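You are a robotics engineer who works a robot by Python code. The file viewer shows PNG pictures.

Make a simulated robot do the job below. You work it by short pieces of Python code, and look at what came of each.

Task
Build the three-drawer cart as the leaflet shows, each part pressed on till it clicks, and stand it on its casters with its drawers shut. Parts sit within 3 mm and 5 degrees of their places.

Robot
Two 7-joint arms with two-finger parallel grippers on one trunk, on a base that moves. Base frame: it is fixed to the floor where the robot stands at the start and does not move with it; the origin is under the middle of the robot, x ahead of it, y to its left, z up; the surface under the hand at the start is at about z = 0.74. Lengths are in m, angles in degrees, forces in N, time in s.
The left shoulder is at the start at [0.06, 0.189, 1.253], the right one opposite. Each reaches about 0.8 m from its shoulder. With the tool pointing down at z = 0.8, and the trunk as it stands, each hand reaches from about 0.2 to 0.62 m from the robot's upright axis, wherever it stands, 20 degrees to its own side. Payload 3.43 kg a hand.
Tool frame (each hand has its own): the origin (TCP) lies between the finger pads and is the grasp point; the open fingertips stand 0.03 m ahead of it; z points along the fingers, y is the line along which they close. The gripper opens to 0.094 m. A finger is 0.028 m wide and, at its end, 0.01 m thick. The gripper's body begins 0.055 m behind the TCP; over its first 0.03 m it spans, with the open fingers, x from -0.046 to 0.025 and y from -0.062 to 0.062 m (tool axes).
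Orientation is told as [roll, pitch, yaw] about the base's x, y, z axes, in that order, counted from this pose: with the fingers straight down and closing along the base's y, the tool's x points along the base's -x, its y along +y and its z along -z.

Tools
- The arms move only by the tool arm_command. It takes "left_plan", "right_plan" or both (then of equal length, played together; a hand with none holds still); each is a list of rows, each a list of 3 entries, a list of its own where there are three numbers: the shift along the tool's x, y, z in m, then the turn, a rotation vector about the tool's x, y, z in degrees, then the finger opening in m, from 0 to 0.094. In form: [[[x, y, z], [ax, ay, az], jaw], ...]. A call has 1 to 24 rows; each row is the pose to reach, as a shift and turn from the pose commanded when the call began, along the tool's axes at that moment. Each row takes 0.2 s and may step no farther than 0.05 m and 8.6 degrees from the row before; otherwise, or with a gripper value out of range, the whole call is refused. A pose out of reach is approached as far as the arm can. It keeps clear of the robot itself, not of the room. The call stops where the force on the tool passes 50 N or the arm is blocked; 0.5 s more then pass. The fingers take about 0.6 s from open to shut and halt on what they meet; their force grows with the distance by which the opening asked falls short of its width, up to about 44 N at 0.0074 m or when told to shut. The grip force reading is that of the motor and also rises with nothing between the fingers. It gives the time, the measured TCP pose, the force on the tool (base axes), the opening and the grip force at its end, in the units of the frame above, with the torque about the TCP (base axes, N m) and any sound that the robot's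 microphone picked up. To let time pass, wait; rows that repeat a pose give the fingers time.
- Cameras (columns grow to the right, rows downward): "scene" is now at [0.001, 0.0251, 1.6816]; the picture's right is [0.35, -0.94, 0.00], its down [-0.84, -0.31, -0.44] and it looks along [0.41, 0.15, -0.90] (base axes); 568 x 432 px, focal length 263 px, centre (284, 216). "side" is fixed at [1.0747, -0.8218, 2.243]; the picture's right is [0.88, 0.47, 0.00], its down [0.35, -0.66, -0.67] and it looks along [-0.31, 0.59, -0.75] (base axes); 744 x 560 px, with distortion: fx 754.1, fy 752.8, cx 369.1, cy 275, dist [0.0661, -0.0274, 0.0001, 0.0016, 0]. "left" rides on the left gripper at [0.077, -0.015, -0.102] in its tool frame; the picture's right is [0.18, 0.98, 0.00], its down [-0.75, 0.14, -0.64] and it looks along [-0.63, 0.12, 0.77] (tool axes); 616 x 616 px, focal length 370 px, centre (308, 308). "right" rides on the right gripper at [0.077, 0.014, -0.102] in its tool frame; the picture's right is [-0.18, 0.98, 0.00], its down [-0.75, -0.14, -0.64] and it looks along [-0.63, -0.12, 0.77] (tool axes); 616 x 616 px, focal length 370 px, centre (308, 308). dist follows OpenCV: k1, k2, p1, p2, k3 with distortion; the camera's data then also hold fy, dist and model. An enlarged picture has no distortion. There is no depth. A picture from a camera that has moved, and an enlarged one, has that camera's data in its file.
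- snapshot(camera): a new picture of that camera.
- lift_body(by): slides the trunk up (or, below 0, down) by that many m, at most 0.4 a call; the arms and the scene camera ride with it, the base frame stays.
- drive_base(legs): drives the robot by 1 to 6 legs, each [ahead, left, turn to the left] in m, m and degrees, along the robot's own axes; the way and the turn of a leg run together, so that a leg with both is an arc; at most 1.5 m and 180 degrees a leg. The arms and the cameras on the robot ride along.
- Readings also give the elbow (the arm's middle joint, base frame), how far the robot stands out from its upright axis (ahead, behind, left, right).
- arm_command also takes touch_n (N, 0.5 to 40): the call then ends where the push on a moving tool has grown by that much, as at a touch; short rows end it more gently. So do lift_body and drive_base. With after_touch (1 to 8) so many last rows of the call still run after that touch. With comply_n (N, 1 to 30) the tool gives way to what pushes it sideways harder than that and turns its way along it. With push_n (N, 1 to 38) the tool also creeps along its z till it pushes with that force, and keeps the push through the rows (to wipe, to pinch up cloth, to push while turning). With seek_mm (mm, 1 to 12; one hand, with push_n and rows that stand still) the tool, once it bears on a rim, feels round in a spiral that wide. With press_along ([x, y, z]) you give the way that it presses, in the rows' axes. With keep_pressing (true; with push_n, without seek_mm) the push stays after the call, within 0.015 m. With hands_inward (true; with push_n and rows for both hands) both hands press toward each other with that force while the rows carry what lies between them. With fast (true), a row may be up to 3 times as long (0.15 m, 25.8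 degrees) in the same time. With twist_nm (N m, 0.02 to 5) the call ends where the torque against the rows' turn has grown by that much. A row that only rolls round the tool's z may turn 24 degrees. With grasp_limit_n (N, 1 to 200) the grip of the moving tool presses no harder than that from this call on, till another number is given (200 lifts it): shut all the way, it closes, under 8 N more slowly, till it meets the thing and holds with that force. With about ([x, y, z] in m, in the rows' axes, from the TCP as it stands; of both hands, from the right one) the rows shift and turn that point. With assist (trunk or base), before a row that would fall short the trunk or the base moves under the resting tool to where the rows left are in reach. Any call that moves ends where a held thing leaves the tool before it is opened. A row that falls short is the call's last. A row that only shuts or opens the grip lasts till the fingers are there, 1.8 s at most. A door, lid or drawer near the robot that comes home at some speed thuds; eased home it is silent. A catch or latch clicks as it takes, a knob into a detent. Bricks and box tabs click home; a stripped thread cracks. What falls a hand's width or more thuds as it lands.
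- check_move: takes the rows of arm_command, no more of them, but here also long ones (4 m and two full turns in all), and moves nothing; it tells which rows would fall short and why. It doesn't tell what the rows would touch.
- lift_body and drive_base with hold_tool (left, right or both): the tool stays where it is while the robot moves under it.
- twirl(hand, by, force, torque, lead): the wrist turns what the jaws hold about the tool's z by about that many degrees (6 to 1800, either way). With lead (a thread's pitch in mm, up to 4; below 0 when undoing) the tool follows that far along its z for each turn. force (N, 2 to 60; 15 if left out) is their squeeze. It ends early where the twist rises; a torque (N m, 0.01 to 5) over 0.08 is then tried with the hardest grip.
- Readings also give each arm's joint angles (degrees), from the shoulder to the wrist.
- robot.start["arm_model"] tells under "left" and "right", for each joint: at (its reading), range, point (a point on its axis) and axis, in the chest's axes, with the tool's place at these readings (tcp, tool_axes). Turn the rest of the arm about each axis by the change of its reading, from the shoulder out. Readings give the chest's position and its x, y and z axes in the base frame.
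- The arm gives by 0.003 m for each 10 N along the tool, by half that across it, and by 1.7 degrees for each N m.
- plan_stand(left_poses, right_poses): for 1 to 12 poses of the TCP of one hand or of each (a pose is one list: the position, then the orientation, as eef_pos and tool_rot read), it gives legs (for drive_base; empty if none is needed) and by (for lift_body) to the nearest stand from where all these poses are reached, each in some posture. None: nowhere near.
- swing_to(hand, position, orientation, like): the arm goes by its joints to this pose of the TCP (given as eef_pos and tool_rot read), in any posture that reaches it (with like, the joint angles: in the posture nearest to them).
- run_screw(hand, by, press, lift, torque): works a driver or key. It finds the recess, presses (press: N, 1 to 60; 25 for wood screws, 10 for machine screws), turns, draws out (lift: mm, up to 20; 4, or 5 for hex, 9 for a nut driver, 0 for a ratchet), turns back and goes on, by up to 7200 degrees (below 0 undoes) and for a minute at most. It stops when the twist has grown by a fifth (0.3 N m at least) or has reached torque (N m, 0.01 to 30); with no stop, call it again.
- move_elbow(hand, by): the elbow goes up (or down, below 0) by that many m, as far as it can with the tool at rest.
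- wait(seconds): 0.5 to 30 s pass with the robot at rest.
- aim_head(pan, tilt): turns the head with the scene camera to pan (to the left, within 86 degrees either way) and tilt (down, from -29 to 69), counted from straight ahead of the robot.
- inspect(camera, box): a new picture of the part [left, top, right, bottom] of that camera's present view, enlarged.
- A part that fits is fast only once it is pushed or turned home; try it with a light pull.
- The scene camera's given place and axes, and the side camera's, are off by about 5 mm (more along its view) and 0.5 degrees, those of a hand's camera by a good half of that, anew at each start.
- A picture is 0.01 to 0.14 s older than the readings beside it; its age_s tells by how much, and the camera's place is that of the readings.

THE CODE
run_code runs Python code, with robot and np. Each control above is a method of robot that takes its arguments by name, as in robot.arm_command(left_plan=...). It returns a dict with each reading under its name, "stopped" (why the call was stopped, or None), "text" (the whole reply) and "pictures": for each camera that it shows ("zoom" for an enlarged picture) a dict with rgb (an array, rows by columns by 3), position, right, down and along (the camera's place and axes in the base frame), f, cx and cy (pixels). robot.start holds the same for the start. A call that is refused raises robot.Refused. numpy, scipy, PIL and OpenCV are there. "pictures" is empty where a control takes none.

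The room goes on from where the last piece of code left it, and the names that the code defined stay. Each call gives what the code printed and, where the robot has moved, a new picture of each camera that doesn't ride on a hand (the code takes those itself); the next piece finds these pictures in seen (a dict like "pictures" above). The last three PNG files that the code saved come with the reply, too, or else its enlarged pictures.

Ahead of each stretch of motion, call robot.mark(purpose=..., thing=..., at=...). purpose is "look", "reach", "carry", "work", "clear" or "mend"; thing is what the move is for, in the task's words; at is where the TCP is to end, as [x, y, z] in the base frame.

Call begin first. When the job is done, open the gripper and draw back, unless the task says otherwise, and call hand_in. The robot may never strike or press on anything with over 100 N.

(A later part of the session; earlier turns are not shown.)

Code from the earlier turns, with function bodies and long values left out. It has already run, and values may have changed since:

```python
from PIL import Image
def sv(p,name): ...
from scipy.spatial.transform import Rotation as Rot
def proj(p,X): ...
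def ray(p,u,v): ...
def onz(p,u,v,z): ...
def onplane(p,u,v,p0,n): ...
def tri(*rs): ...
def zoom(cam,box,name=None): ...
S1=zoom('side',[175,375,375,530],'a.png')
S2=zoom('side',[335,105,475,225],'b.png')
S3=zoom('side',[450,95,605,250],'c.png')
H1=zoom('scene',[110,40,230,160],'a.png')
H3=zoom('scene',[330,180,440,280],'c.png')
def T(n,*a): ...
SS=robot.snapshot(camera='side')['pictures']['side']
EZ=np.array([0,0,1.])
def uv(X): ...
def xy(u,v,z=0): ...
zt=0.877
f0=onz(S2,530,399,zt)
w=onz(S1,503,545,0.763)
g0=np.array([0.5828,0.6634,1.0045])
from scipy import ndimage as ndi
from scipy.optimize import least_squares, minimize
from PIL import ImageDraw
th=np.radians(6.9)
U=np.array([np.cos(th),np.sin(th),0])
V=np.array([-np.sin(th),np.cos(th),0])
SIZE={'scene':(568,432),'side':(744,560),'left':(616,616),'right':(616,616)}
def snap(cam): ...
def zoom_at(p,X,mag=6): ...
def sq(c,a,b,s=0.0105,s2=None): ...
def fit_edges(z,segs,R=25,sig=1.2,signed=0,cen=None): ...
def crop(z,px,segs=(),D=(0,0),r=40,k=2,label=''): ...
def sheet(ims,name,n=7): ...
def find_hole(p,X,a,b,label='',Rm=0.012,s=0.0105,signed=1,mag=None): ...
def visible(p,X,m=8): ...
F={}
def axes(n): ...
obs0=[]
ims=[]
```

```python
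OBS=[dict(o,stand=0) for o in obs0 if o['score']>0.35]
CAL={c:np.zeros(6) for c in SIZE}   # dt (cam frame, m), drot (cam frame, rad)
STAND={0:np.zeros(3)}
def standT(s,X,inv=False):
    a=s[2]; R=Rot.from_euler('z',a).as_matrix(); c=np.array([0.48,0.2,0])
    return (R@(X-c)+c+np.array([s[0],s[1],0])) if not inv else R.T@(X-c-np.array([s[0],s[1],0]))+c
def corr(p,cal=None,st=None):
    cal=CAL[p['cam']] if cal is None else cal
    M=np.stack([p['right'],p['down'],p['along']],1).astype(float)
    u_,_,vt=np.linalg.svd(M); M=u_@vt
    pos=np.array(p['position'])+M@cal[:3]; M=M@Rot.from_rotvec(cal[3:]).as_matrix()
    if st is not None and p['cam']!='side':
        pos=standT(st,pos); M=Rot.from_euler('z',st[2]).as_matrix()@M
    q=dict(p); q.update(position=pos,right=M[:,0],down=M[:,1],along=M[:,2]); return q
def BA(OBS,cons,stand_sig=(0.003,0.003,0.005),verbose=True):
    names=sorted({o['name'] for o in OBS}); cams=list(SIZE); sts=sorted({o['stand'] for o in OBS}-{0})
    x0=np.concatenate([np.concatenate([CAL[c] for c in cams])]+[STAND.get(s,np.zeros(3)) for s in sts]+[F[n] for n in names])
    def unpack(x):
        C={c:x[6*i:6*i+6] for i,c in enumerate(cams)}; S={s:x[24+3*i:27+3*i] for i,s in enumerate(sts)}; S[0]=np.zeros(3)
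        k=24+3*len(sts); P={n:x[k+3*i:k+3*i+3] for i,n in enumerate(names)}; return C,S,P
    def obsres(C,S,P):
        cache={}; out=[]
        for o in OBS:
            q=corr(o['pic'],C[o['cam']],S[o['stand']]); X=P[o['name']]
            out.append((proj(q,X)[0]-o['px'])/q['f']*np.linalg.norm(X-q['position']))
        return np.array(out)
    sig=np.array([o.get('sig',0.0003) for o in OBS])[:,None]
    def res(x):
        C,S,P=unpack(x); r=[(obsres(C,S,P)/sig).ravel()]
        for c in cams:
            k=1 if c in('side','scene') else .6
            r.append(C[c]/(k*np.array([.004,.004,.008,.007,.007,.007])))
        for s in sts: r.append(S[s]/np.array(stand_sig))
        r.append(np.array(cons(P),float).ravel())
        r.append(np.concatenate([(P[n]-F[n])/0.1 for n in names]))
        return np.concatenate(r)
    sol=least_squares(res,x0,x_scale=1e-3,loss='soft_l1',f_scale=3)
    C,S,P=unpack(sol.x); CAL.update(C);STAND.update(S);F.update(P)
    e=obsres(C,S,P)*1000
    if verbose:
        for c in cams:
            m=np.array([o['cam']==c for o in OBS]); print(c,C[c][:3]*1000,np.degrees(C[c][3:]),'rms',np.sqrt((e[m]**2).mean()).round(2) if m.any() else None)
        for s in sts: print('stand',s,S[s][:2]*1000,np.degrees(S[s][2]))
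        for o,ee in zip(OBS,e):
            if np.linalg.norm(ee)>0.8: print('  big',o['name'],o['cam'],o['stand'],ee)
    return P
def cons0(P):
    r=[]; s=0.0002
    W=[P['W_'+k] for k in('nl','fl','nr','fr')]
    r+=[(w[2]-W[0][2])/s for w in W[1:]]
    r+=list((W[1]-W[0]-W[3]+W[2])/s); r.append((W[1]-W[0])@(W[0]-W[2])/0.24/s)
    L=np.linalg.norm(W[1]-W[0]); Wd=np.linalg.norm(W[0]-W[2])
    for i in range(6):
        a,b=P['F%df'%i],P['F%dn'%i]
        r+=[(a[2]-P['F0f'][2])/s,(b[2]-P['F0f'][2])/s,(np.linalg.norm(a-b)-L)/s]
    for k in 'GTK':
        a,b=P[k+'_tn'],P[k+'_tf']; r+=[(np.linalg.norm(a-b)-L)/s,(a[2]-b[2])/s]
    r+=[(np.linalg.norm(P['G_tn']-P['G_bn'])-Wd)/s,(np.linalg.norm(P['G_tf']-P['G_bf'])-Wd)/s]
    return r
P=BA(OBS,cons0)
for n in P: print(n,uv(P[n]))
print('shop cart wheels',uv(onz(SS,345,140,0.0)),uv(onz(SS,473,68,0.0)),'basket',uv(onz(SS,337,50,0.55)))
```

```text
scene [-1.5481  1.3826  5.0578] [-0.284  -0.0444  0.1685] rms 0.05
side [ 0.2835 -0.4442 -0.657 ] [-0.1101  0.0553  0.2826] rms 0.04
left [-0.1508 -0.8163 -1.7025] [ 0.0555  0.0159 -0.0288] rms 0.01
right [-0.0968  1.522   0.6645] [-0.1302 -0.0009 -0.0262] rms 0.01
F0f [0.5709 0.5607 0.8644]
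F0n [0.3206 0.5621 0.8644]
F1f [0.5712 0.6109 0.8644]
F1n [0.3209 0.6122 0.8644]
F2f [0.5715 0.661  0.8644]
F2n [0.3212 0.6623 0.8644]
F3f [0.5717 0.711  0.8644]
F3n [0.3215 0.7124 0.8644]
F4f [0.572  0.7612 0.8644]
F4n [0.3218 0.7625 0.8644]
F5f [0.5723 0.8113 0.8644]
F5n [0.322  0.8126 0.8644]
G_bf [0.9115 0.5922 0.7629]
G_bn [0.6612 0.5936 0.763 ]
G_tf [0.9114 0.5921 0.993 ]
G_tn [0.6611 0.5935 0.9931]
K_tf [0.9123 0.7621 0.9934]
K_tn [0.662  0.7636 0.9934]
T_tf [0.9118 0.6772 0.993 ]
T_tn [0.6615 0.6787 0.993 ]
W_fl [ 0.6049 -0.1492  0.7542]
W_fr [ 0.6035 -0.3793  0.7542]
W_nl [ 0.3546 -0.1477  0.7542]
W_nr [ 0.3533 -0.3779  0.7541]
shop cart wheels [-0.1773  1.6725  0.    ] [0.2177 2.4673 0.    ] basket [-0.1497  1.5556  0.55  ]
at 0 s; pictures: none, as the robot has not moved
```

```python
th=np.radians(6.58); U=np.array([np.cos(th),np.sin(th),0]); V=np.array([-np.sin(th),np.cos(th),0])
R0=np.diag([-1.,1,-1])
ST=dict(robot.start)
def upd(r):
    for k,v in r.items():
        if k not in('pictures',): ST[k]=v
    return r
def rot2R(e): return Rot.from_euler('xyz',e,degrees=True).as_matrix()@R0
def R2rot(R): return Rot.from_matrix(R@R0).as_euler('xyz',degrees=True)
def pose(h): return np.array(ST[h+'_eef_pos'],float),rot2R(ST[h+'_tool_rot'])
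def Rax(ax,deg): return Rot.from_rotvec(np.array(ax,float)/np.linalg.norm(ax)*np.radians(deg)).as_matrix()
def Rdown(yaw): return Rax(EZ,yaw)@R0
JAW={'left':0.094,'right':0.094}
def dense(h,wps,blend=0.04):
    p,R=pose(h); K=[(p,R,JAW[h])]
    for w in wps:
        w=list(w)+[None]*(3-len(w)); K.append((K[-1][0] if w[0] is None else np.array(w[0],float),K[-1][1] if w[1] is None else w[1],K[-1][2] if w[2] is None else w[2]))
    Ps=[K[0][0]];Qs=[Rot.from_matrix(K[0][1]).as_quat()];Js=[K[0][2]];S=[0.]
    for a,b in zip(K[:-1],K[1:]):
        rv=Rot.from_matrix(a[1].T@b[1]).as_rotvec()
        c=max(np.linalg.norm(b[0]-a[0]),np.degrees(np.linalg.norm(rv))*0.05/8.6,1e-3); n=max(2,int(c/0.002))
        for t in np.linspace(0,1,n+1)[1:]:
            Ps.append(a[0]+t*(b[0]-a[0])); q=Rot.from_matrix(a[1]@Rot.from_rotvec(rv*t).as_matrix()).as_quat()
            Qs.append(q if q@Qs[-1]>0 else -q); Js.append(a[2]+t*(b[2]-a[2])); S.append(S[-1]+c/n)
    Ps,Qs,Js,S=map(np.array,(Ps,Qs,Js,S))
    if blend>0 and len(wps)>1:
        X=np.hstack([Ps,Qs]); Y=X.copy(); w=int(blend/0.002); N=len(X)
        for i in range(N):
            k=min(w,i,N-1-i); Y[i]=X[i-k:i+k+1].mean(0)
        Ps,Qs=Y[:,:3],Y[:,3:]
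    return Ps,Qs,Js,S
def prof(n):
    k=np.arange(n)+0.5; v=np.minimum(1,np.minimum(k/1.6,(n-k)/2.2)) if n>2 else np.ones(n); return np.cumsum(v)/v.sum()
def plan(left=None,right=None,step=0.045,blend=0.04,n=None):
    D={h:dense(h,w,blend) for h,w in(('left',left),('right',right)) if w}
    L=max(d[3][-1] for d in D.values())
    if n is None:
        n=1
        while np.diff(np.r_[0,prof(n)]).max()*L>step: n+=1
    out={}
    for h,(Ps,Qs,Js,S) in D.items():
        s=prof(n)*S[-1]; f=lambda A:np.stack([np.interp(s,S,A[:,i]) for i in range(A.shape[1])],1)
        out[h]=[(p,Rot.from_quat(q).as_matrix(),float(j)) for p,q,j in zip(f(Ps),f(Qs),np.interp(s,S,Js))]
    return out
def rows(ref,path):
    p0,Rr=ref
    return [[[float(x) for x in Rr.T@(p-p0)],[float(x) for x in np.degrees(Rot.from_matrix(Rr.T@R).as_rotvec())],float(np.clip(j,0,0.094))] for p,R,j in path]
def show(r=None,hands=('left','right')):
    for h in hands:
        p,R=pose(h); print(h[0].upper(),'uv',uv(p),'rot',np.round(ST[h+'_tool_rot'],1),'F',ST[h+'_force'],'T',ST[h+'_ft_torque'],'w',ST[h+'_width'],'g',ST[h+'_grasp_force'],'q',np.round(ST[h+'_joint angles']))
    if r is not None:
        keys=('clock','left_','right_','trunk travel','robot x','stands out','chest','head pan')
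        ex=[l for l in r['text'].split('\n') if not l.startswith(keys)]
        print('  t',ST['clock'],'stopped:',r['stopped'],'|',' | '.join(ex))
def run(paths,quiet=False,**kw):
    n=len(next(iter(paths.values()))); ref={h:pose(h) for h in paths}; k=int(np.ceil(n/24)); m=int(np.ceil(n/k))
    for i in range(0,n,m):
        a={h+'_plan':rows(ref[h],paths[h][i:i+m]) for h in paths}
        r=upd(robot.arm_command(**a,**kw))
        for h in paths: JAW[h]=paths[h][i:i+m][-1][2]; ref[h]=paths[h][i:i+m][-1][:2]
        if r['stopped']: break
    if not quiet: show(r,list(paths))
    return r
def go(left=None,right=None,step=0.045,blend=0.04,n=None,**kw): return run(plan(left,right,step,blend,n),**kw)
def chk(left=None,right=None,step=0.045,blend=0.04):
    P=plan(left,right,step,blend); n=len(next(iter(P.values())))
    if n>24: P=plan(left,right,blend=blend,n=24)
    r=robot.check_move(**{h+'_plan':rows(pose(h),P[h]) for h in P}); print(n,'rows:',r['text']); return r
def base():
    x,y,hd=ST['robot x, y, heading']; return np.array([x,y,0.]),hd
def rel(a,l,z):
    b,hd=base(); return b+Rax(EZ,hd)@np.array([a,l,z])
def drive_to(u,v,hd=6.58,via=(),**kw):
    b,h0=base(); legs=[]
    for (uu,vv,hh) in list(via)+[(u,v,hd)]:
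        t=xy(uu,vv); d=Rax(EZ,h0).T@(t-b); a=np.radians(hh-h0)
        if abs(a)>1e-4:
            M=np.array([[np.sin(a),np.cos(a)-1],[1-np.cos(a),np.sin(a)]])/a; d[:2]=np.linalg.solve(M,d[:2])
        legs.append([float(d[0]),float(d[1]),float(hh-h0)]); b,h0=t,hh
    r=upd(robot.drive_base(legs=legs,**kw)); print('legs',np.round(legs,3),'-> base uv',uv(base()[0]),base()[1]); show(r); return r
def mark(purpose,thing,at): robot.mark(purpose=purpose,thing=thing,at=[float(x) for x in at])
for n in ['W_nl','W_fr','F0n','F0f','F5n','F5f','T_tn']: print(n,uv(F[n]))
L=[(rel(0.34,0.11,1.06),Rdown(0),0.042)];Rr=[(rel(0.34,-0.11,1.06),Rdown(0),0.042)]
chk(L,Rr)
```

```text
W_nl [ 0.3554 -0.1458  0.7542]
W_fr [ 0.6056 -0.3759  0.7542]
F0n [0.3175 0.5639 0.8644]
F0f [0.5677 0.5639 0.8644]
F5n [0.3175 0.8144 0.8644]
F5f [0.5677 0.8144 0.8644]
T_tn [0.6577 0.6823 0.993 ]
12 rows: every row is in reach
at 0 s; pictures: scene, side
```

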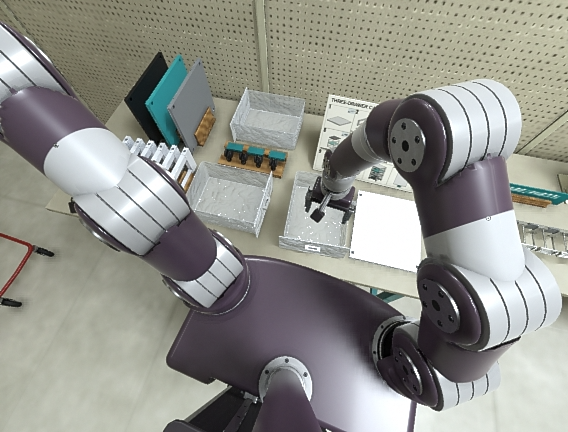

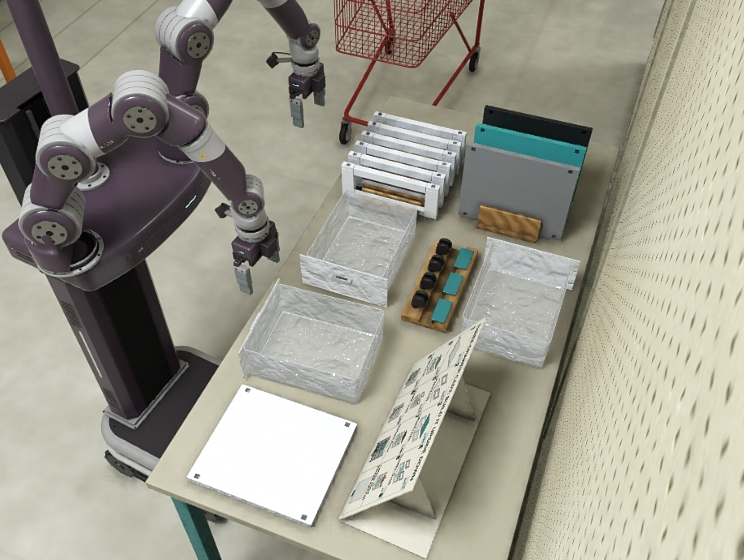

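```python
mark('reach','side frames',xy(0.33,0.765,1.06))
go([(rel(0.35,0.10,1.06),Rdown(0),0.042)],[(rel(0.35,-0.10,1.06),Rdown(0),0.042)])
drive_to(-0.02,0.664)
r=upd(robot.aim_head(pan=0,tilt=60))
print(r['text'])
PL=snap('left');PR=snap('right');sv(PL,'a.png');sv(PR,'b.png')
```

```text
L uv [0.3576 0.0573 1.0589] rot [ 0.3  0.2 -0.2] F [0.4, 0.4, 0.0] T [-0.03, 0.02, 0.0] w 0.0418 g 0.2 q [-18.  13.  29. 116.  -0.  22.  18.]
R uv [ 0.3356 -0.1422  1.0609] rot [0.  0.2 0.1] F [0.9, -0.2, -0.2] T [0.01, -0.01, 0.02] w 0.0423 g 0.0 q [-17.  15.  26. 118.   0.  22.  16.]
  t 4.0 stopped: None | left joints allow a turn about the tool's z of: [190.0, -150.0] | right joints allow a turn about the tool's z of: [150.0, -180.0]
legs [[-0.059  0.664  6.68 ]] -> base uv [-0.0219  0.6544  0.    ] 6.4
L uv [0.3293 0.753  1.0588] rot [0.1 0.2 6.4] F [0.2, 0.4, -0.4] T [-0.01, -0.01, -0.01] w 0.0418 g 0.0 q [-18.  13.  29. 116.  -0.  22.  18.]
R uv [0.3291 0.5527 1.0597] rot [-0.2  0.2  6.5] F [-0.6, -0.3, 0.7] T [0.0, 0.01, 0.0] w 0.0423 g 0.0 q [-17.  15.  26. 118.   0.  22.  16.]
  t 8.1 stopped: None | 
clock: 9.3
left_eef_pos: [0.2395, 0.7862, 1.0604]
left_tool_rot: [0.2, 0.2, 6.4]
left_force: [-0.2, -0.3, 0.2]
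left_ft_torque: [0.02, -0.03, 0.0]
left_width: 0.0418
left_grasp_force: 0.1
left_joint angles: [-17.6, 12.8, 29.3, 115.7, -0.3, 22.4, 17.9]
left_elbow: [0.1069, 0.8115, 1.5037]
right_eef_pos: [0.2621, 0.5857, 1.0608]
right_tool_rot: [-0.1, 0.2, 6.5]
right_force: [0.6, 0.4, 0.4]
right_ft_torque: [0.02, -0.02, 0.02]
right_width: 0.0423
right_grasp_force: 0.1
right_joint angles: [-16.6, 14.7, 25.7, 118.0, 0.0, 21.8, 16.5]
right_elbow: [0.1414, 0.5322, 1.5054]
trunk travel left (down, up): [-0.825, 0.165]
robot x, y, heading: [-0.0967, 0.6475, 6.4]
stands out: [0.4, 0.237, 0.271, 0.27]
chest position: [-0.0938, 0.6494, 1.2527]
chest axes: [[0.9937, 0.1119, -0.0012], [-0.1119, 0.9937, 0.0], [0.0012, 0.0002, 1.0]]
head pan, tilt: [0.1, 60.0]
at 9 s; pictures: scene, side, a.png, b.png
```

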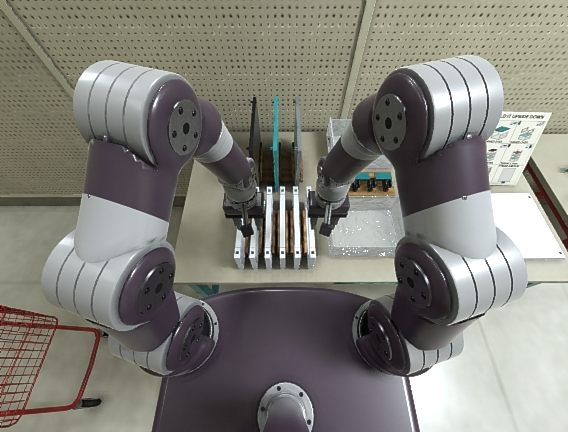

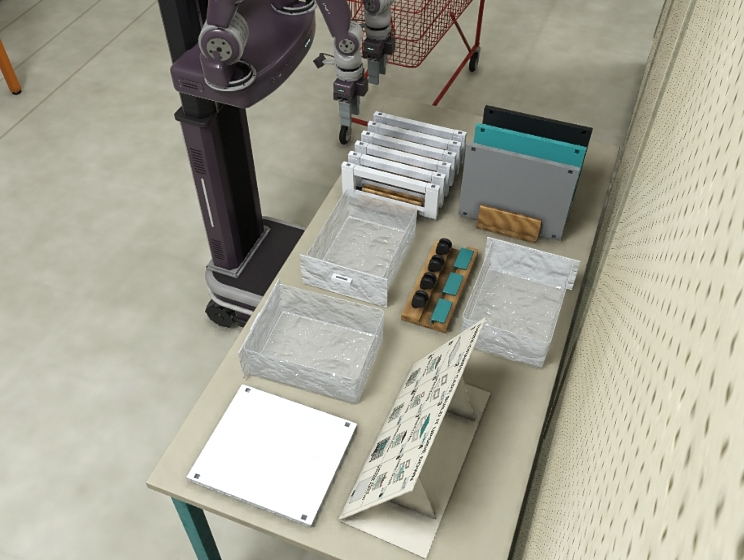

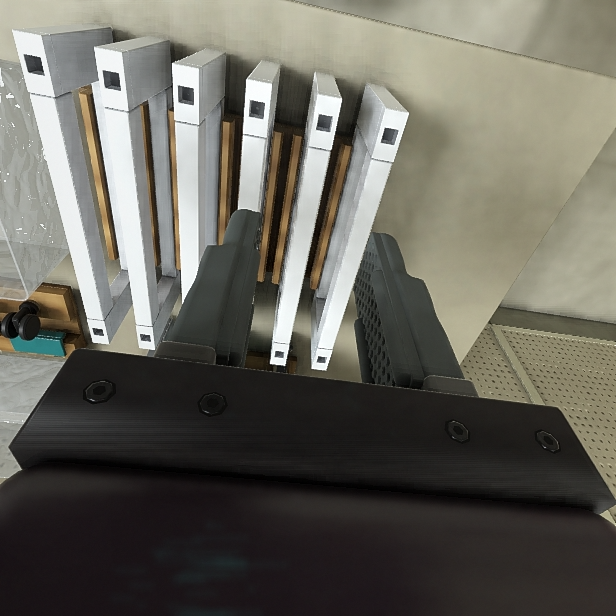

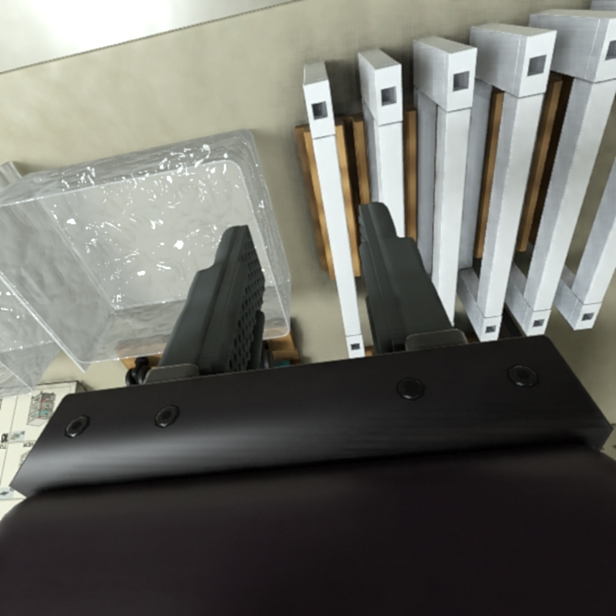

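```python
CUR=1
def collect(cams,names,stand,thr=0.4,Rm=0.008,file='a.png',skip=()):
    out=[];ims=[]
    for cam in cams:
        p=snap(cam); q=corr(p)
        for n in names:
            X=F[n]
            if not visible(p,X) or (n,cam) in skip: continue
            # pre-compensate known camera error
            d=np.linalg.norm(X-p['position']); o_,dd=ray(p,*proj(q,X)[0]); Xp=o_+dd*d
            o,im=find_hole(p,Xp,*axes(n),label=n,Rm=Rm); o['stand']=stand
            if o['score']>thr: out.append(o); ims.append(im)
    if ims: sheet(ims,file,9)
    return out
new=collect(['left','right','scene'],[n for n in F if n[0] in 'FW'],1)
```

```text
at 9 s; pictures: a.png
```

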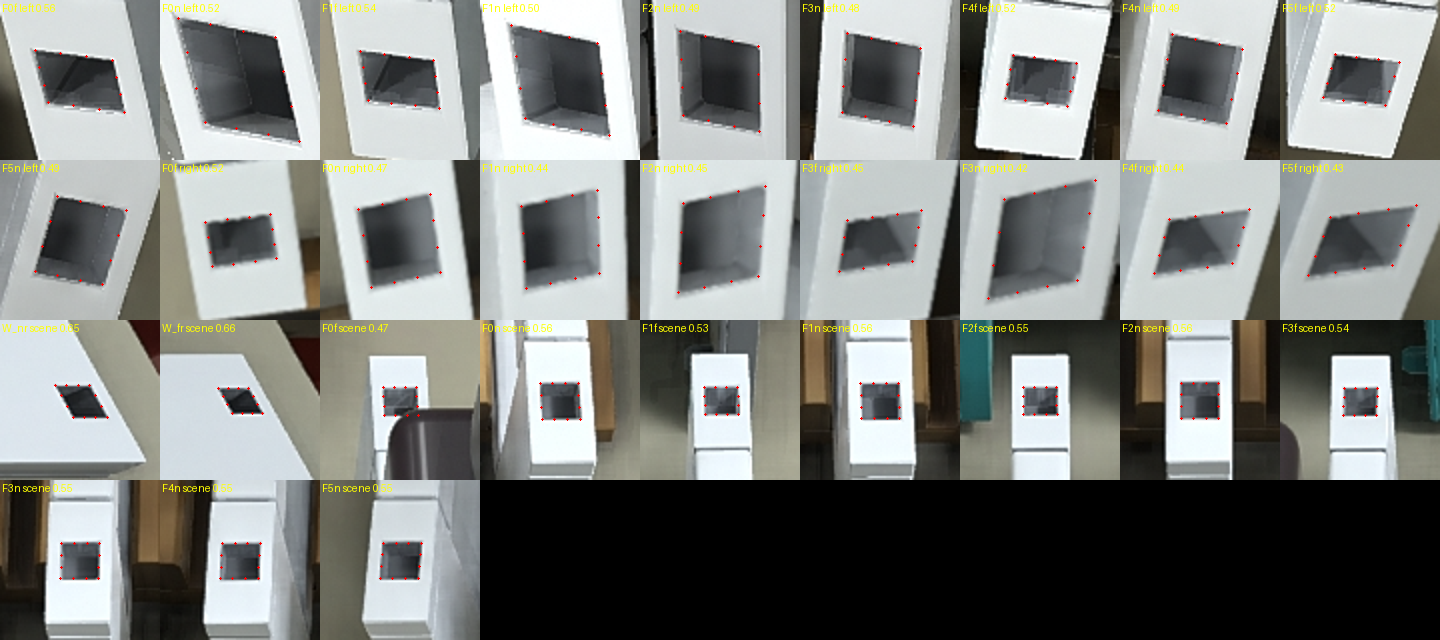

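```python
OBS+=[o for o in new if not(o['cam']=='scene' and o['name']=='F0f')]
def cons1(P):
    r=cons0(P); r.append((np.linalg.norm(P['W_fl']-P['W_nl'])-0.25)/0.0002); return r
P=BA(OBS,cons1)
for n in ['W_nl','W_fr','F0n','F0f','F4n','F4f','T_tn']: print(n,uv(F[n]), uv(standT(STAND[1],F[n],inv=True)))
zoom('scene',[245,125,315,178],'a.png')
zoom('right',[270,40,420,190],'b.png')
```

```text
scene [-1.2225  3.6942  4.858 ] [-0.2726 -0.0764  0.1281] rms 0.07
side [-0.6361 -1.7532  2.277 ] [-0.1149 -0.0103  0.243 ] rms 0.05
left [-1.7439 -0.8677 -3.2003] [ 0.3843  0.0847 -0.0275] rms 0.05
right [-0.6058  1.0806 -1.7374] [-0.0313 -0.0017 -0.0171] rms 0.06
stand 1 [-0.0762 -0.6188] -0.008982737639255986
W_nl [ 0.3529 -0.1457  0.7552] [ 0.3531 -0.1451  0.7552]
W_fr [ 0.603  -0.3752  0.7552] [ 0.6032 -0.3746  0.7552]
F0n [0.3143 0.5624 0.8655] [0.3144 0.563  0.8655]
F0f [0.5642 0.5626 0.8655] [0.5643 0.5633 0.8655]
F4n [0.3142 0.7623 0.8655] [0.3142 0.7629 0.8655]
F4f [0.564  0.7626 0.8655] [0.5641 0.7632 0.8655]
T_tn [0.6539 0.6809 0.9938] [0.654  0.6815 0.9938]
at 9 s; pictures: a.png, b.png
```

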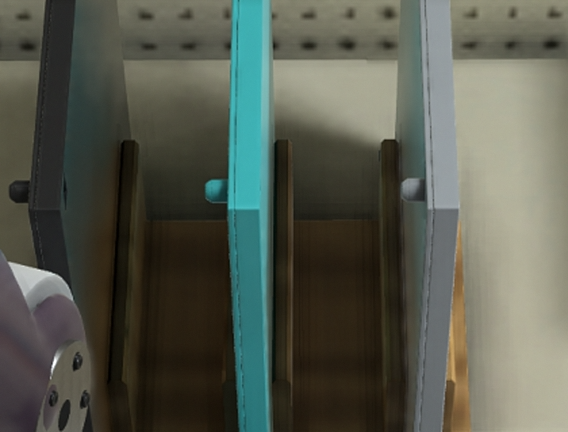

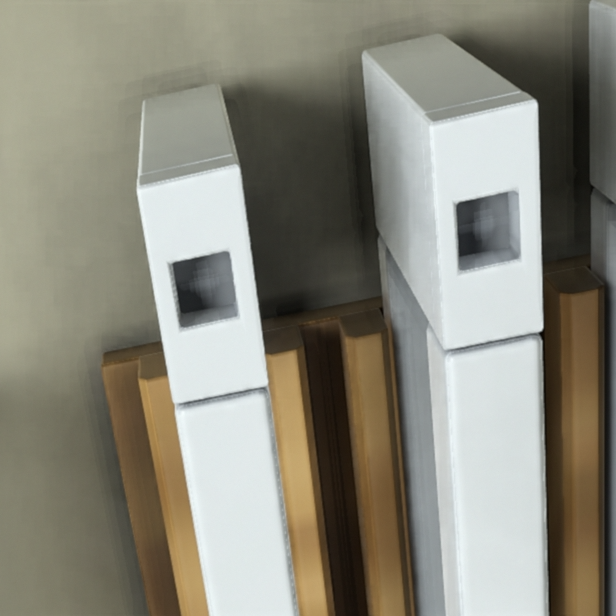

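```python
for o in OBS: o['stand']=0
STAND={0:np.zeros(3)}
P=BA(OBS,cons1)
YAW=6.62
def fc(i): return (F['F%dn'%i]+F['F%df'%i])/2
gl=fc(4)-0.014*EZ; gr=fc(0)-0.014*EZ
print(uv(gl),uv(gr))
mark('reach','side frames',gl)
go([(gl+0.09*EZ,Rdown(YAW)),(gl,)],[(gr+0.09*EZ,Rdown(YAW)),(gr,)],step=0.04,blend=0.03)
PL=snap('left');PR=snap('right');sv(PL,'a.png');sv(PR,'b.png')
```

```text
scene [-0.957   3.4594  4.1137] [-0.2882 -0.0793  0.1263] rms 0.08
side [-0.6689 -1.2258  0.6134] [-0.1104 -0.002   0.2361] rms 0.05
left [-2.0161 -0.5388 -3.4029] [ 0.4356  0.1195 -0.0177] rms 0.08
right [-1.0208  1.1366 -1.6574] [-0.0299  0.0172 -0.0328] rms 0.07
[0.4393 0.763  0.8512] [0.4395 0.5628 0.8512]
L uv [0.4395 0.7632 0.8517] rot [0.2 0.2 6.4] F [-0.2, 0.2, 0.2] T [0.03, 0.03, -0.03] w 0.0418 g 0.0 q [-12.  59.  29.  76.  -0.  16.  12.]
R uv [0.4399 0.5635 0.8497] rot [-0.2  0.3  6.5] F [1.1, -0.5, 0.2] T [0.02, 0.04, 0.01] w 0.0423 g 0.0 q [-14.  61.  25.  77.  -0.  17.  14.]
  t 11.6 stopped: None | left joints allow a turn about the tool's z of: [180.0, -160.0] | right joints allow a turn about the tool's z of: [160.0, -180.0]
at 12 s; pictures: scene, side, a.png, b.png
```

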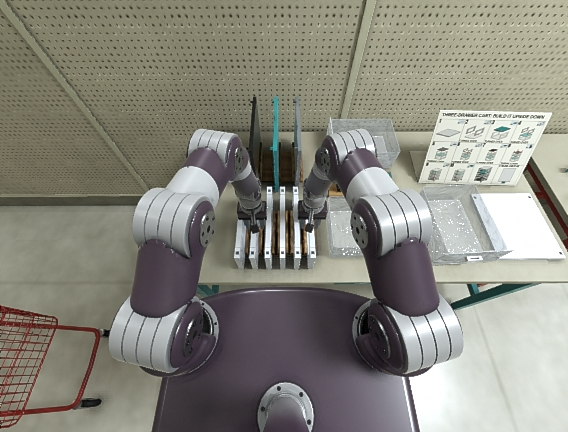

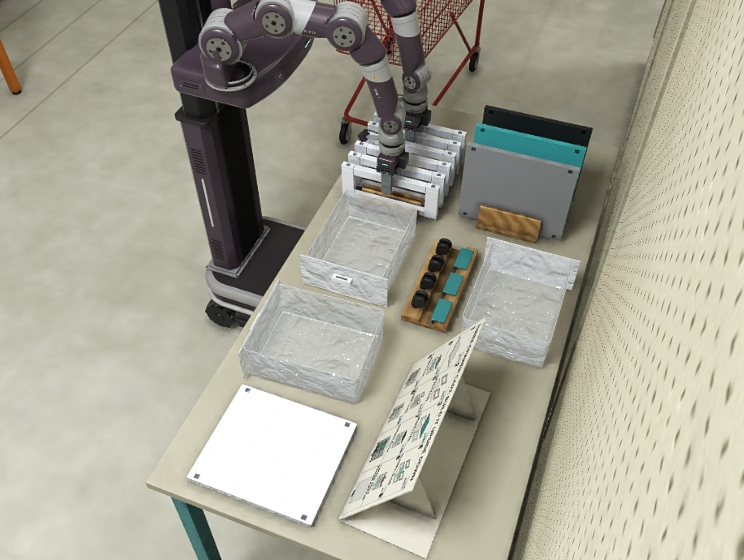

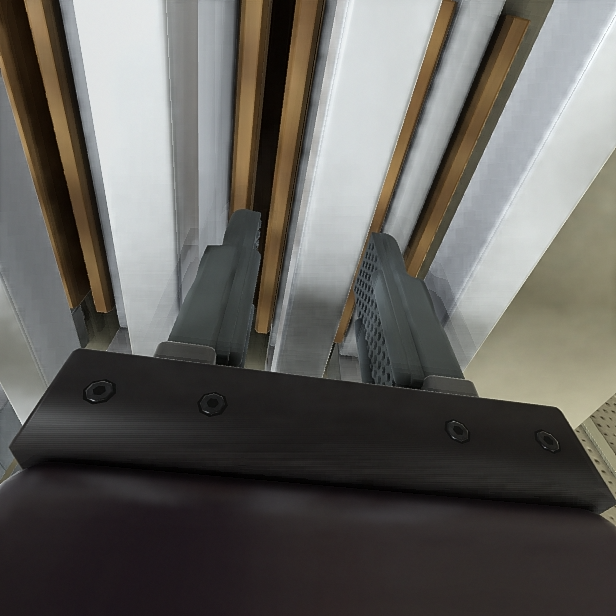

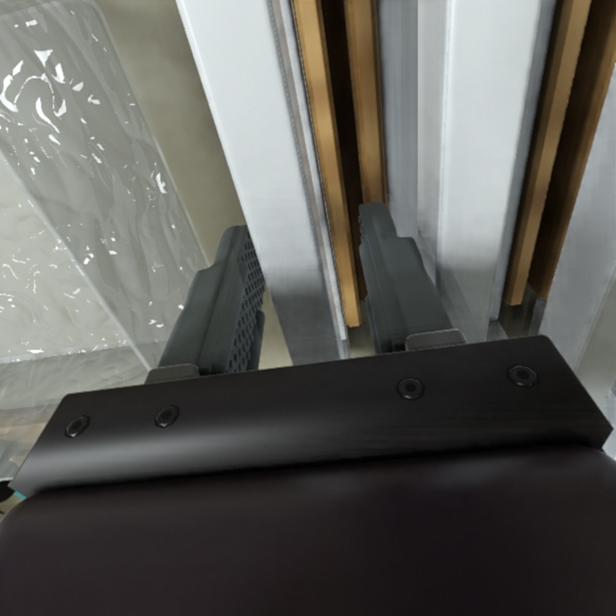

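```python
zoom('scene',[425,105,555,190],'c.png')
def grip(h,j,n=1,**kw):
    hs=[h] if isinstance(h,str) else h
    r=upd(robot.arm_command(**{k+'_plan':[[[0,0,0],[0,0,0],j]]*n for k in hs},**kw))
    for k in hs: JAW[k]=j
    show(r,hs); return r
grip(['left','right'],0.0)
GR={}
for h,i in(('left',4),('right',0)):
    p,R=pose(h); GR[h]=(R.T@(F['F%dn'%i]-p),R.T@(F['F%df'%i]-p)); print(h,GR[h])
mark('carry','side frames',xy(0.36,0.78,1.03))
pl,pr=pose('left')[0],pose('right')[0]
go([(gl+0.09*EZ,),(rel(0.38,0.115,1.03),)],[(gr+0.09*EZ,),(rel(0.38,-0.115,1.03),)],step=0.04,blend=0.03)
```

```text
L uv [0.4391 0.763  0.8522] rot [ 0.1 -0.1  6.4] F [0.1, -0.4, 1.3] T [-0.07, 0.1, -0.01] w 0.0216 g 44.0 q [-12.  58.  29.  76.  -1.  16.  12.]
R uv [0.4402 0.5635 0.8498] rot [0.  0.  6.6] F [0.2, -0.1, 0.6] T [0.03, -0.05, 0.01] w 0.0216 g 44.5 q [-14.  61.  25.  77.  -0.  17.  14.]
  t 12.1 stopped: None | left joints allow a turn about the tool's z of: [180.0, -160.0] | right joints allow a turn about the tool's z of: [160.0, -180.0]
left (array([ 0.1248, -0.0006, -0.0132]), array([-0.1252,  0.0006, -0.0128]))
right (array([ 0.1257, -0.0009, -0.0154]), array([-0.1244, -0.0005, -0.0154]))
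L uv [0.3581 0.7694 1.028 ] rot [0.1 0.  6.4] F [0.2, -0.5, -0.3] T [0.0, 0.0, -0.02] w 0.0216 g 44.2 q [-13.  20.  31. 108.  -0.  20.  13.]
R uv [0.3614 0.5372 1.0318] rot [-0.1  0.1  6.5] F [0.1, -0.7, -0.5] T [0.03, 0.0, 0.02] w 0.0216 g 44.2 q [-13.  21.  28. 110.  -0.  20.  13.]
  t 14.2 stopped: None | left joints allow a turn about the tool's z of: [180.0, -160.0] | right joints allow a turn about the tool's z of: [160.0, -180.0]
at 14 s; pictures: scene, side, c.png
```

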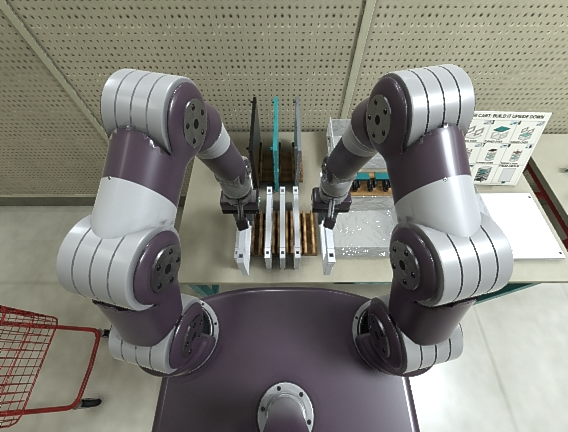

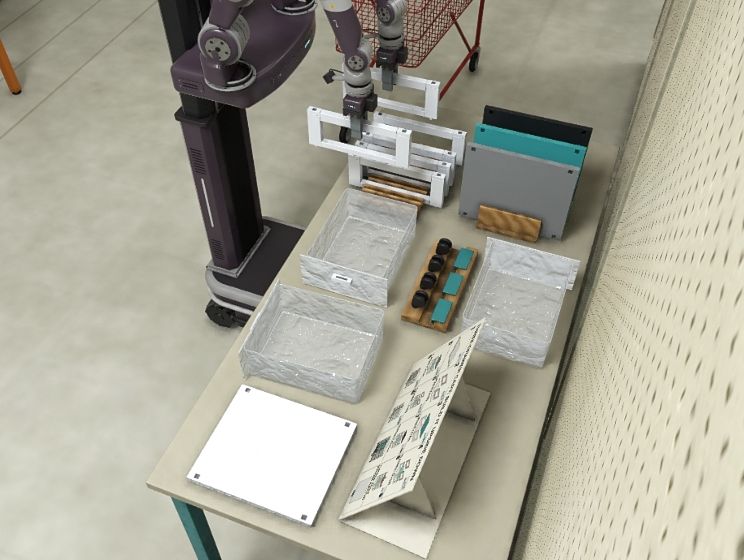

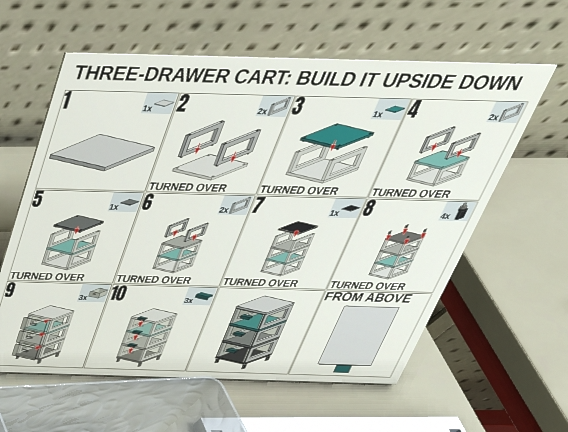

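```python
mark('carry','side frames',xy(0.37,-0.145,1.03))
drive_to(-0.01,-0.26)
def held(h,tag):
    p,R=pose(h)
    F[tag+'n']=p+R@GR[h][0]; F[tag+'f']=p+R@GR[h][1]
held('left','HL');held('right','HR')
new=collect(['left','right','scene','side'],[n for n in F if n[0] in 'WH'],0)
PL=snap('left');PR=snap('right');sv(PL,'b.png');sv(PR,'c.png')
```

```text
legs [[ 0.013 -0.914  0.18 ]] -> base uv [-0.0089 -0.2494  0.    ] 6.4
L uv [ 0.3719 -0.1342  1.0275] rot [-0.1  0.1  6.5] F [0.5, -0.1, -1.2] T [0.01, 0.02, -0.02] w 0.0216 g 44.0 q [-13.  20.  31. 108.  -0.  20.  13.]
R uv [ 0.3742 -0.3664  1.0314] rot [-0.2  0.1  6.8] F [-0.2, -0.7, 0.2] T [0.03, 0.02, 0.01] w 0.0216 g 43.9 q [-13.  21.  28. 110.  -0.  20.  13.]
  t 19.1 stopped: None |
at 19 s; pictures: scene, side, a.png, b.png, c.png
```

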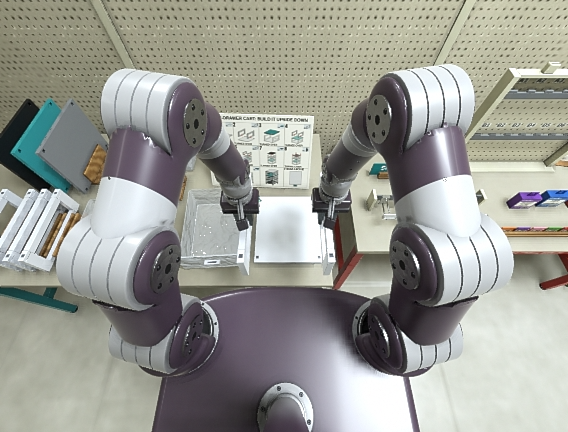

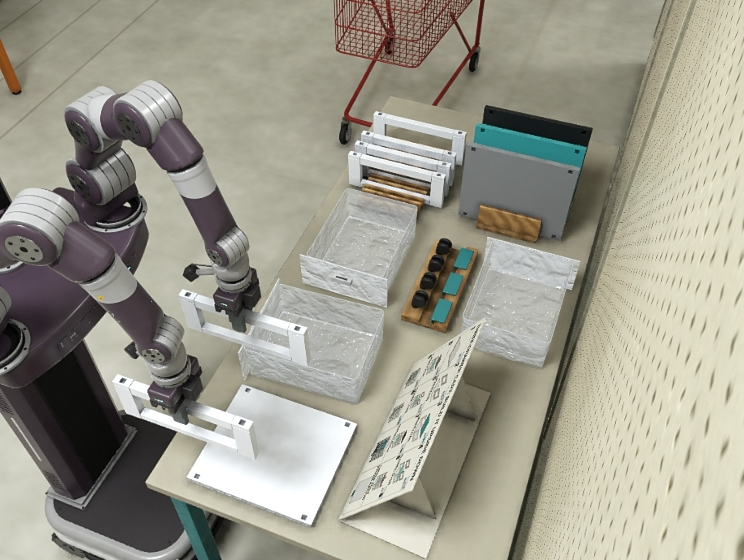

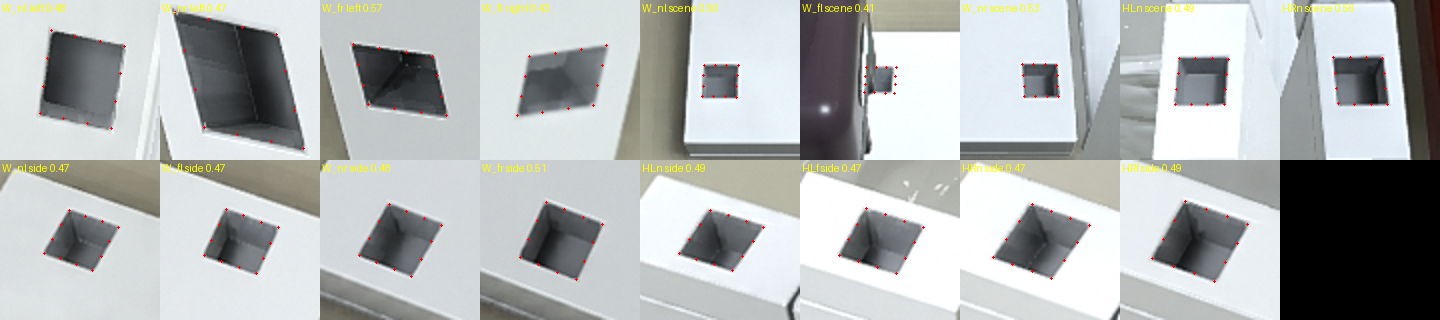

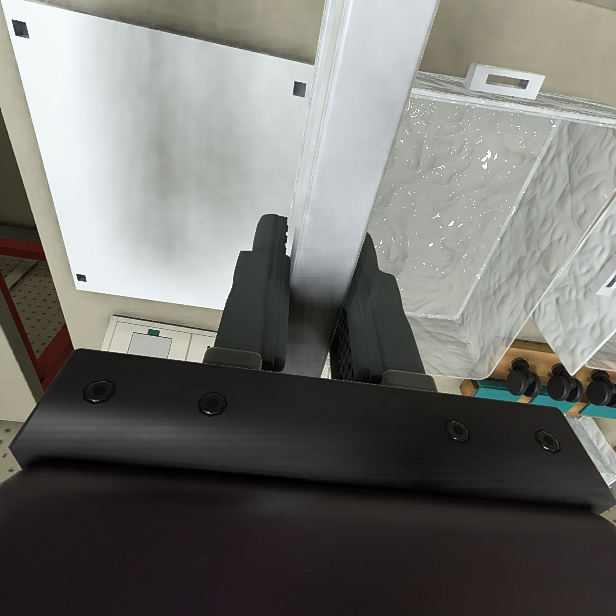

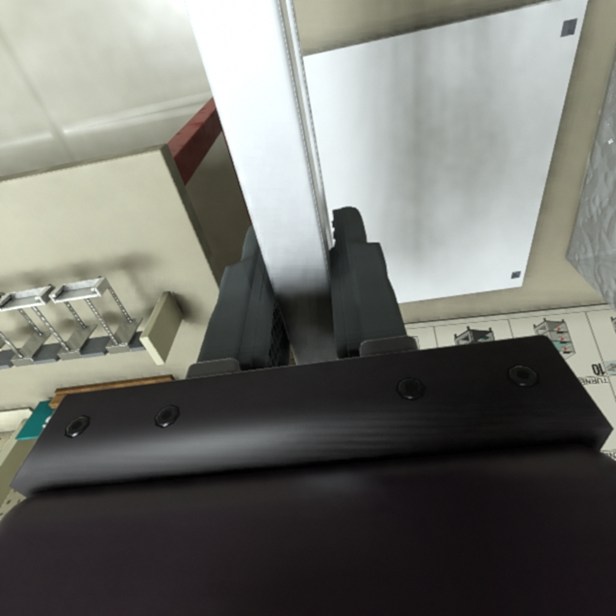

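```python
def ren(obs,m):
    for o in obs:
        if o['name'] in m: F[m[o['name']]]=F[o['name']].copy(); o['name']=m[o['name']]
    return obs
new=[o for o in new if not(o['cam']=='scene' and o['name']=='W_fl')]
OBS+=ren(new,{k:k+'1' for k in('HLn','HLf','HRn','HRf')})
HP={'HL1':pose('left'),'HR1':pose('right')}
def cons2(P):
    r=cons1(P)
    for k,(p,R) in HP.items():
        a,b=P[k[:2]+'n'+k[2:]],P[k[:2]+'f'+k[2:]]
        r+=[(np.linalg.norm(a-b)-0.25)/0.0002,(R.T@(a-p))[1]/0.0005,(R.T@(b-p))[1]/0.0005]
    return r
P=BA(OBS,cons2)
for k,(p,R) in HP.items(): print(k,R.T@(F[k[:2]+'n'+k[2:]]-p),R.T@(F[k[:2]+'f'+k[2:]]-p))
for n in ['W_nl','W_fl','W_nr','W_fr','F0n','F0f','F4n','F4f','T_tn']: print(n,uv(F[n]))
z=zoom('side',[105,365,275,475],'a.png')
z2=zoom('side',[215,405,285,470],'b.png')
```

```text
scene [-1.2936  2.8307  5.7011] [-0.297  -0.0723  0.1635] rms 0.12
side [-0.4827 -1.4908  1.8893] [-0.1351  0.0234  0.2712] rms 0.09
left [-2.2102 -0.8    -1.8873] [ 0.3229  0.1605 -0.0448] rms 0.21
right [-0.9795  1.5682  0.1387] [0.0317 0.0803 0.0421] rms 0.1
HL1 [ 0.1234 -0.0004 -0.0136] [-0.1266  0.0002 -0.0159]
HR1 [ 0.1262  0.0002 -0.0154] [-0.1238  0.     -0.0158]
W_nl [ 0.3538 -0.1455  0.7539]
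W_fl [ 0.6039 -0.1455  0.7539]
W_nr [ 0.3537 -0.3754  0.7538]
W_fr [ 0.6037 -0.3753  0.7538]
F0n [0.3158 0.5629 0.8641]
F0f [0.5658 0.5633 0.8641]
F4n [0.3156 0.7631 0.8641]
F4f [0.5657 0.7634 0.8642]
T_tn [0.6555 0.6814 0.9927]
at 19 s; pictures: a.png, b.png
```

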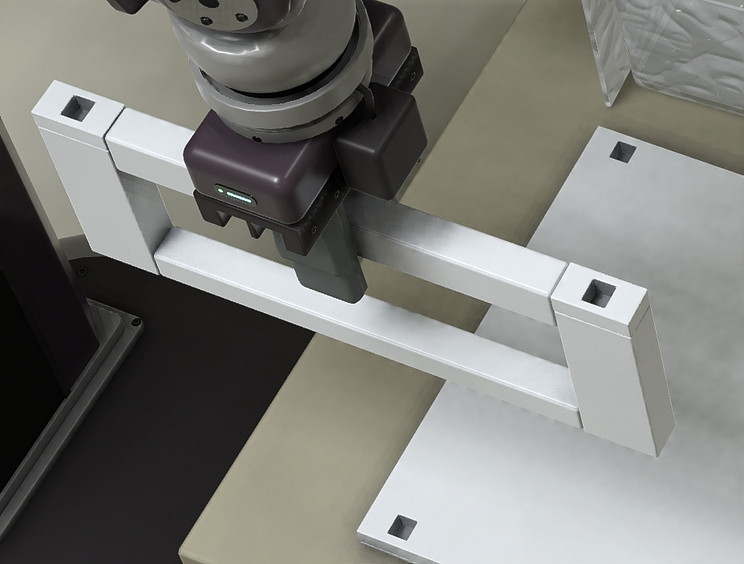

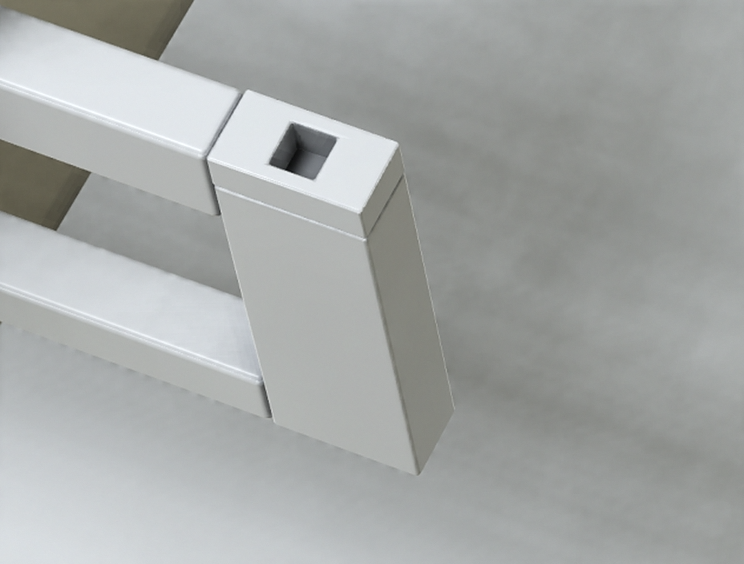

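```python
z2['cam']='side'; q=corr(z2); p0=F['HRf1']-0.01*V
a,b=onplane(q,360,214,p0,V),onplane(q,418,474,p0,V); print(uv(a),uv(b),a[2]-b[2])
def frameT(n,f,yhint):
    x=(n-f)/np.linalg.norm(n-f); y=yhint-x*(x@yhint); y/=np.linalg.norm(y); return (n+f)/2,np.stack([x,y,np.cross(x,y)],1)
def inhand(h,n,f,pr=None):
    p,R=pr or pose(h); return frameT(R.T@(n-p),R.T@(f-p),np.array([0,1.,0]))
def tool_for(IH,c,Ro):
    R=Ro@IH[1].T; return c-R@IH[0],R
IH={'left':inhand('left',F['HLn1'],F['HLf1'],HP['HL1']),'right':inhand('right',F['HRn1'],F['HRf1'],HP['HR1'])}
FH=0.110
TG={'left':frameT(F['W_nl'],F['W_fl'],V),'right':frameT(F['W_nr'],F['W_fr'],V)}
def tp(h,dz): return tool_for(IH[h],TG[h][0]+(FH+dz)*EZ,TG[h][1])
for h in TG: print(h,uv(tp(h,0)[0]),R2rot(tp(h,0)[1]))
mark('carry','side frames',tp('left',0)[0])
go([tp('left',0.13),tp('left',0.02)],[tp('right',0.13),tp('right',0.02)],step=0.04,blend=0.04)
def held2(h,tag):
    p,R=pose(h); c,Ro=IH[h]; F[tag+'n']=p+R@(c+Ro[:,0]*0.125); F[tag+'f']=p+R@(c-Ro[:,0]*0.125)
held2('left','HL');held2('right','HR')
new=collect(['scene','side'],['HLn','HLf','HRn','HRf'],0)
def resid(new):
    for o in new:
        q=corr(o['pic']); X=F[o['name']]; Y=onz(q,*o['px'],X[2]); print(o['name'],o['cam'],'fk',uv(X),'seen-fk mm',np.round(uv(Y-X)[:2]*1000,1))
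resid(new)
zoom('side',[175,400,335,535],'b.png')
```

```text
[ 0.5169 -0.3758  1.0495] [ 0.5158 -0.3758  0.9377] 0.11178486916185792
left [ 0.4771 -0.1454  0.8492] [0.     0.5169 6.4467]
right [ 0.4798 -0.3754  0.8482] [0.     0.0871 6.6192]
L uv [ 0.4773 -0.1439  0.8703] rot [0.1 0.3 6.7] F [0.6, -0.6, -1.1] T [0.01, 0.01, 0.02] w 0.0216 g 44.4 q [-11.  59.  26.  72.  -0.  22.  11.]
R uv [ 0.4781 -0.3742  0.8685] rot [-0.1  0.1  6.8] F [0.0, 0.6, -1.2] T [0.03, 0.03, 0.01] w 0.0216 g 44.6 q [-9. 60. 24. 75. -0. 21.  9.]
  t 21.2 stopped: None | left joints allow a turn about the tool's z of: [180.0, -160.0] | right joints allow a turn about the tool's z of: [160.0, -180.0]
HLn scene fk [ 0.354  -0.1446  0.8846] seen-fk mm [0.2 0.6]
HRn scene fk [ 0.3519 -0.3745  0.8842] seen-fk mm [-0.3 -0.2]
HLn side fk [ 0.354  -0.1446  0.8846] seen-fk mm [0.7 0.4]
HLf side fk [ 0.604  -0.1435  0.8855] seen-fk mm [ 0.7 -0.5]
HRn side fk [ 0.3519 -0.3745  0.8842] seen-fk mm [-0.1 -0.4]
HRf side fk [ 0.6019 -0.3737  0.8841] seen-fk mm [-0.2 -0.2]
at 21 s; pictures: scene, side, a.png, b.png
```

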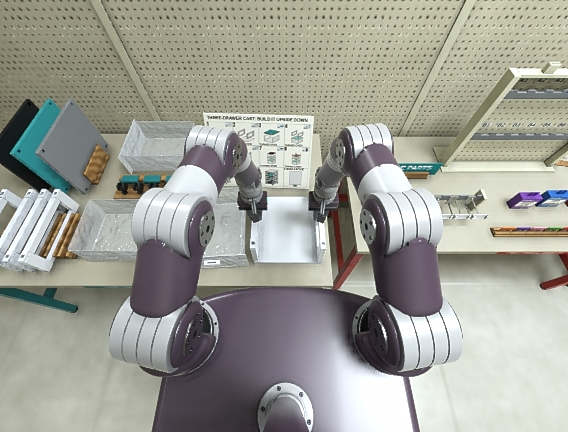

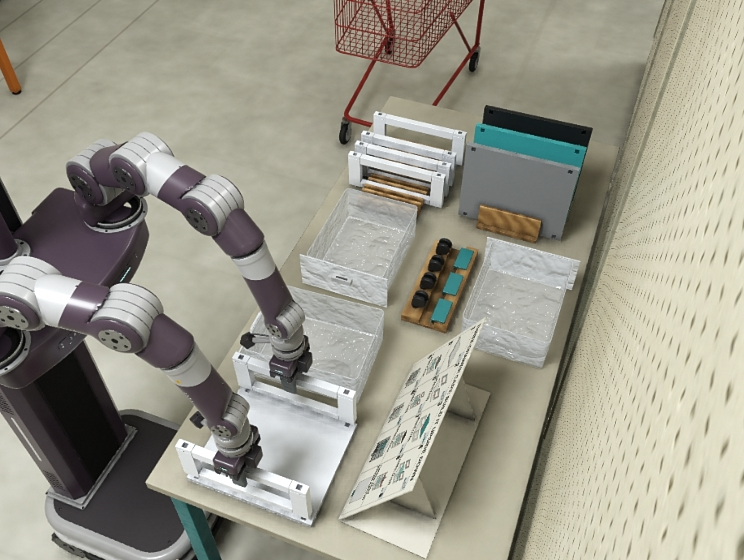

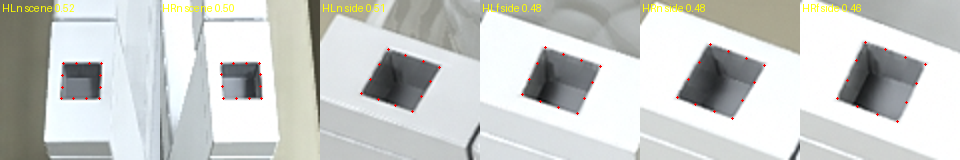

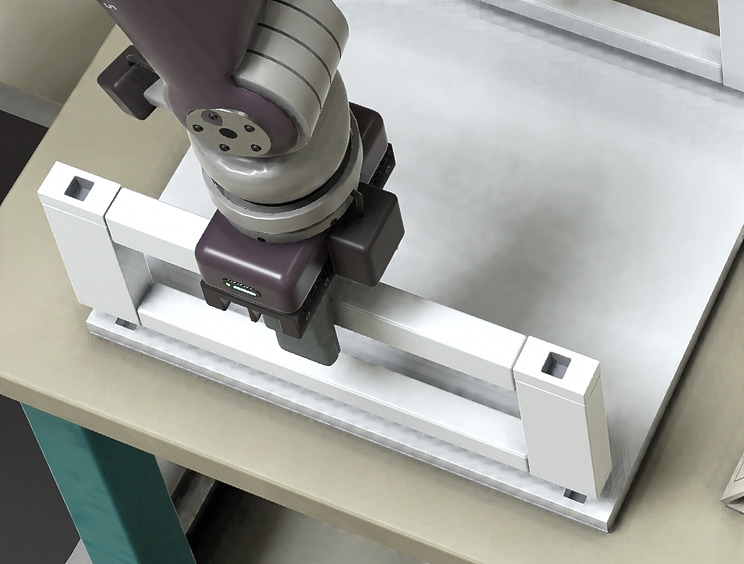

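```python
mark('work','side frame',tp('right',0)[0])
def lower(hs,dzs,**kw):
    return run({h:[(*tp(h,d),JAW[h]) for d in dzs] for h in hs},**kw)
r=lower(['right'],[0.015,0.011,0.007,0.003,0.0,-0.002],touch_n=8)
print(uv(pose('right')[0]-tp('right',0)[0]))
zoom('side',[175,400,335,535],'b.png')
```

```text
R uv [ 0.4829 -0.3764  0.8509] rot [ 0.4 -0.1  6.4] F [0.6, 0.4, 0.1] T [-0.13, 0.16, 0.0] w 0.0216 g 43.7 q [-8. 63. 24. 72.  1. 21.  8.]
  t 23.1 stopped: stopped in row 6 (right hand): the force on the tool changed by as much as was asked; the commanded pose now lies on the row's line, as far along as the tool got | right joints allow a turn about the tool's z of: [160.0, -180.0] | heard: snap | stopped in row 6 (right hand): the force on the tool changed by as much as was asked; the commanded pose now lies on the row's line, as far along as the tool got
[ 0.0031 -0.001   0.0027]
at 23 s; pictures: scene, side, b.png
```

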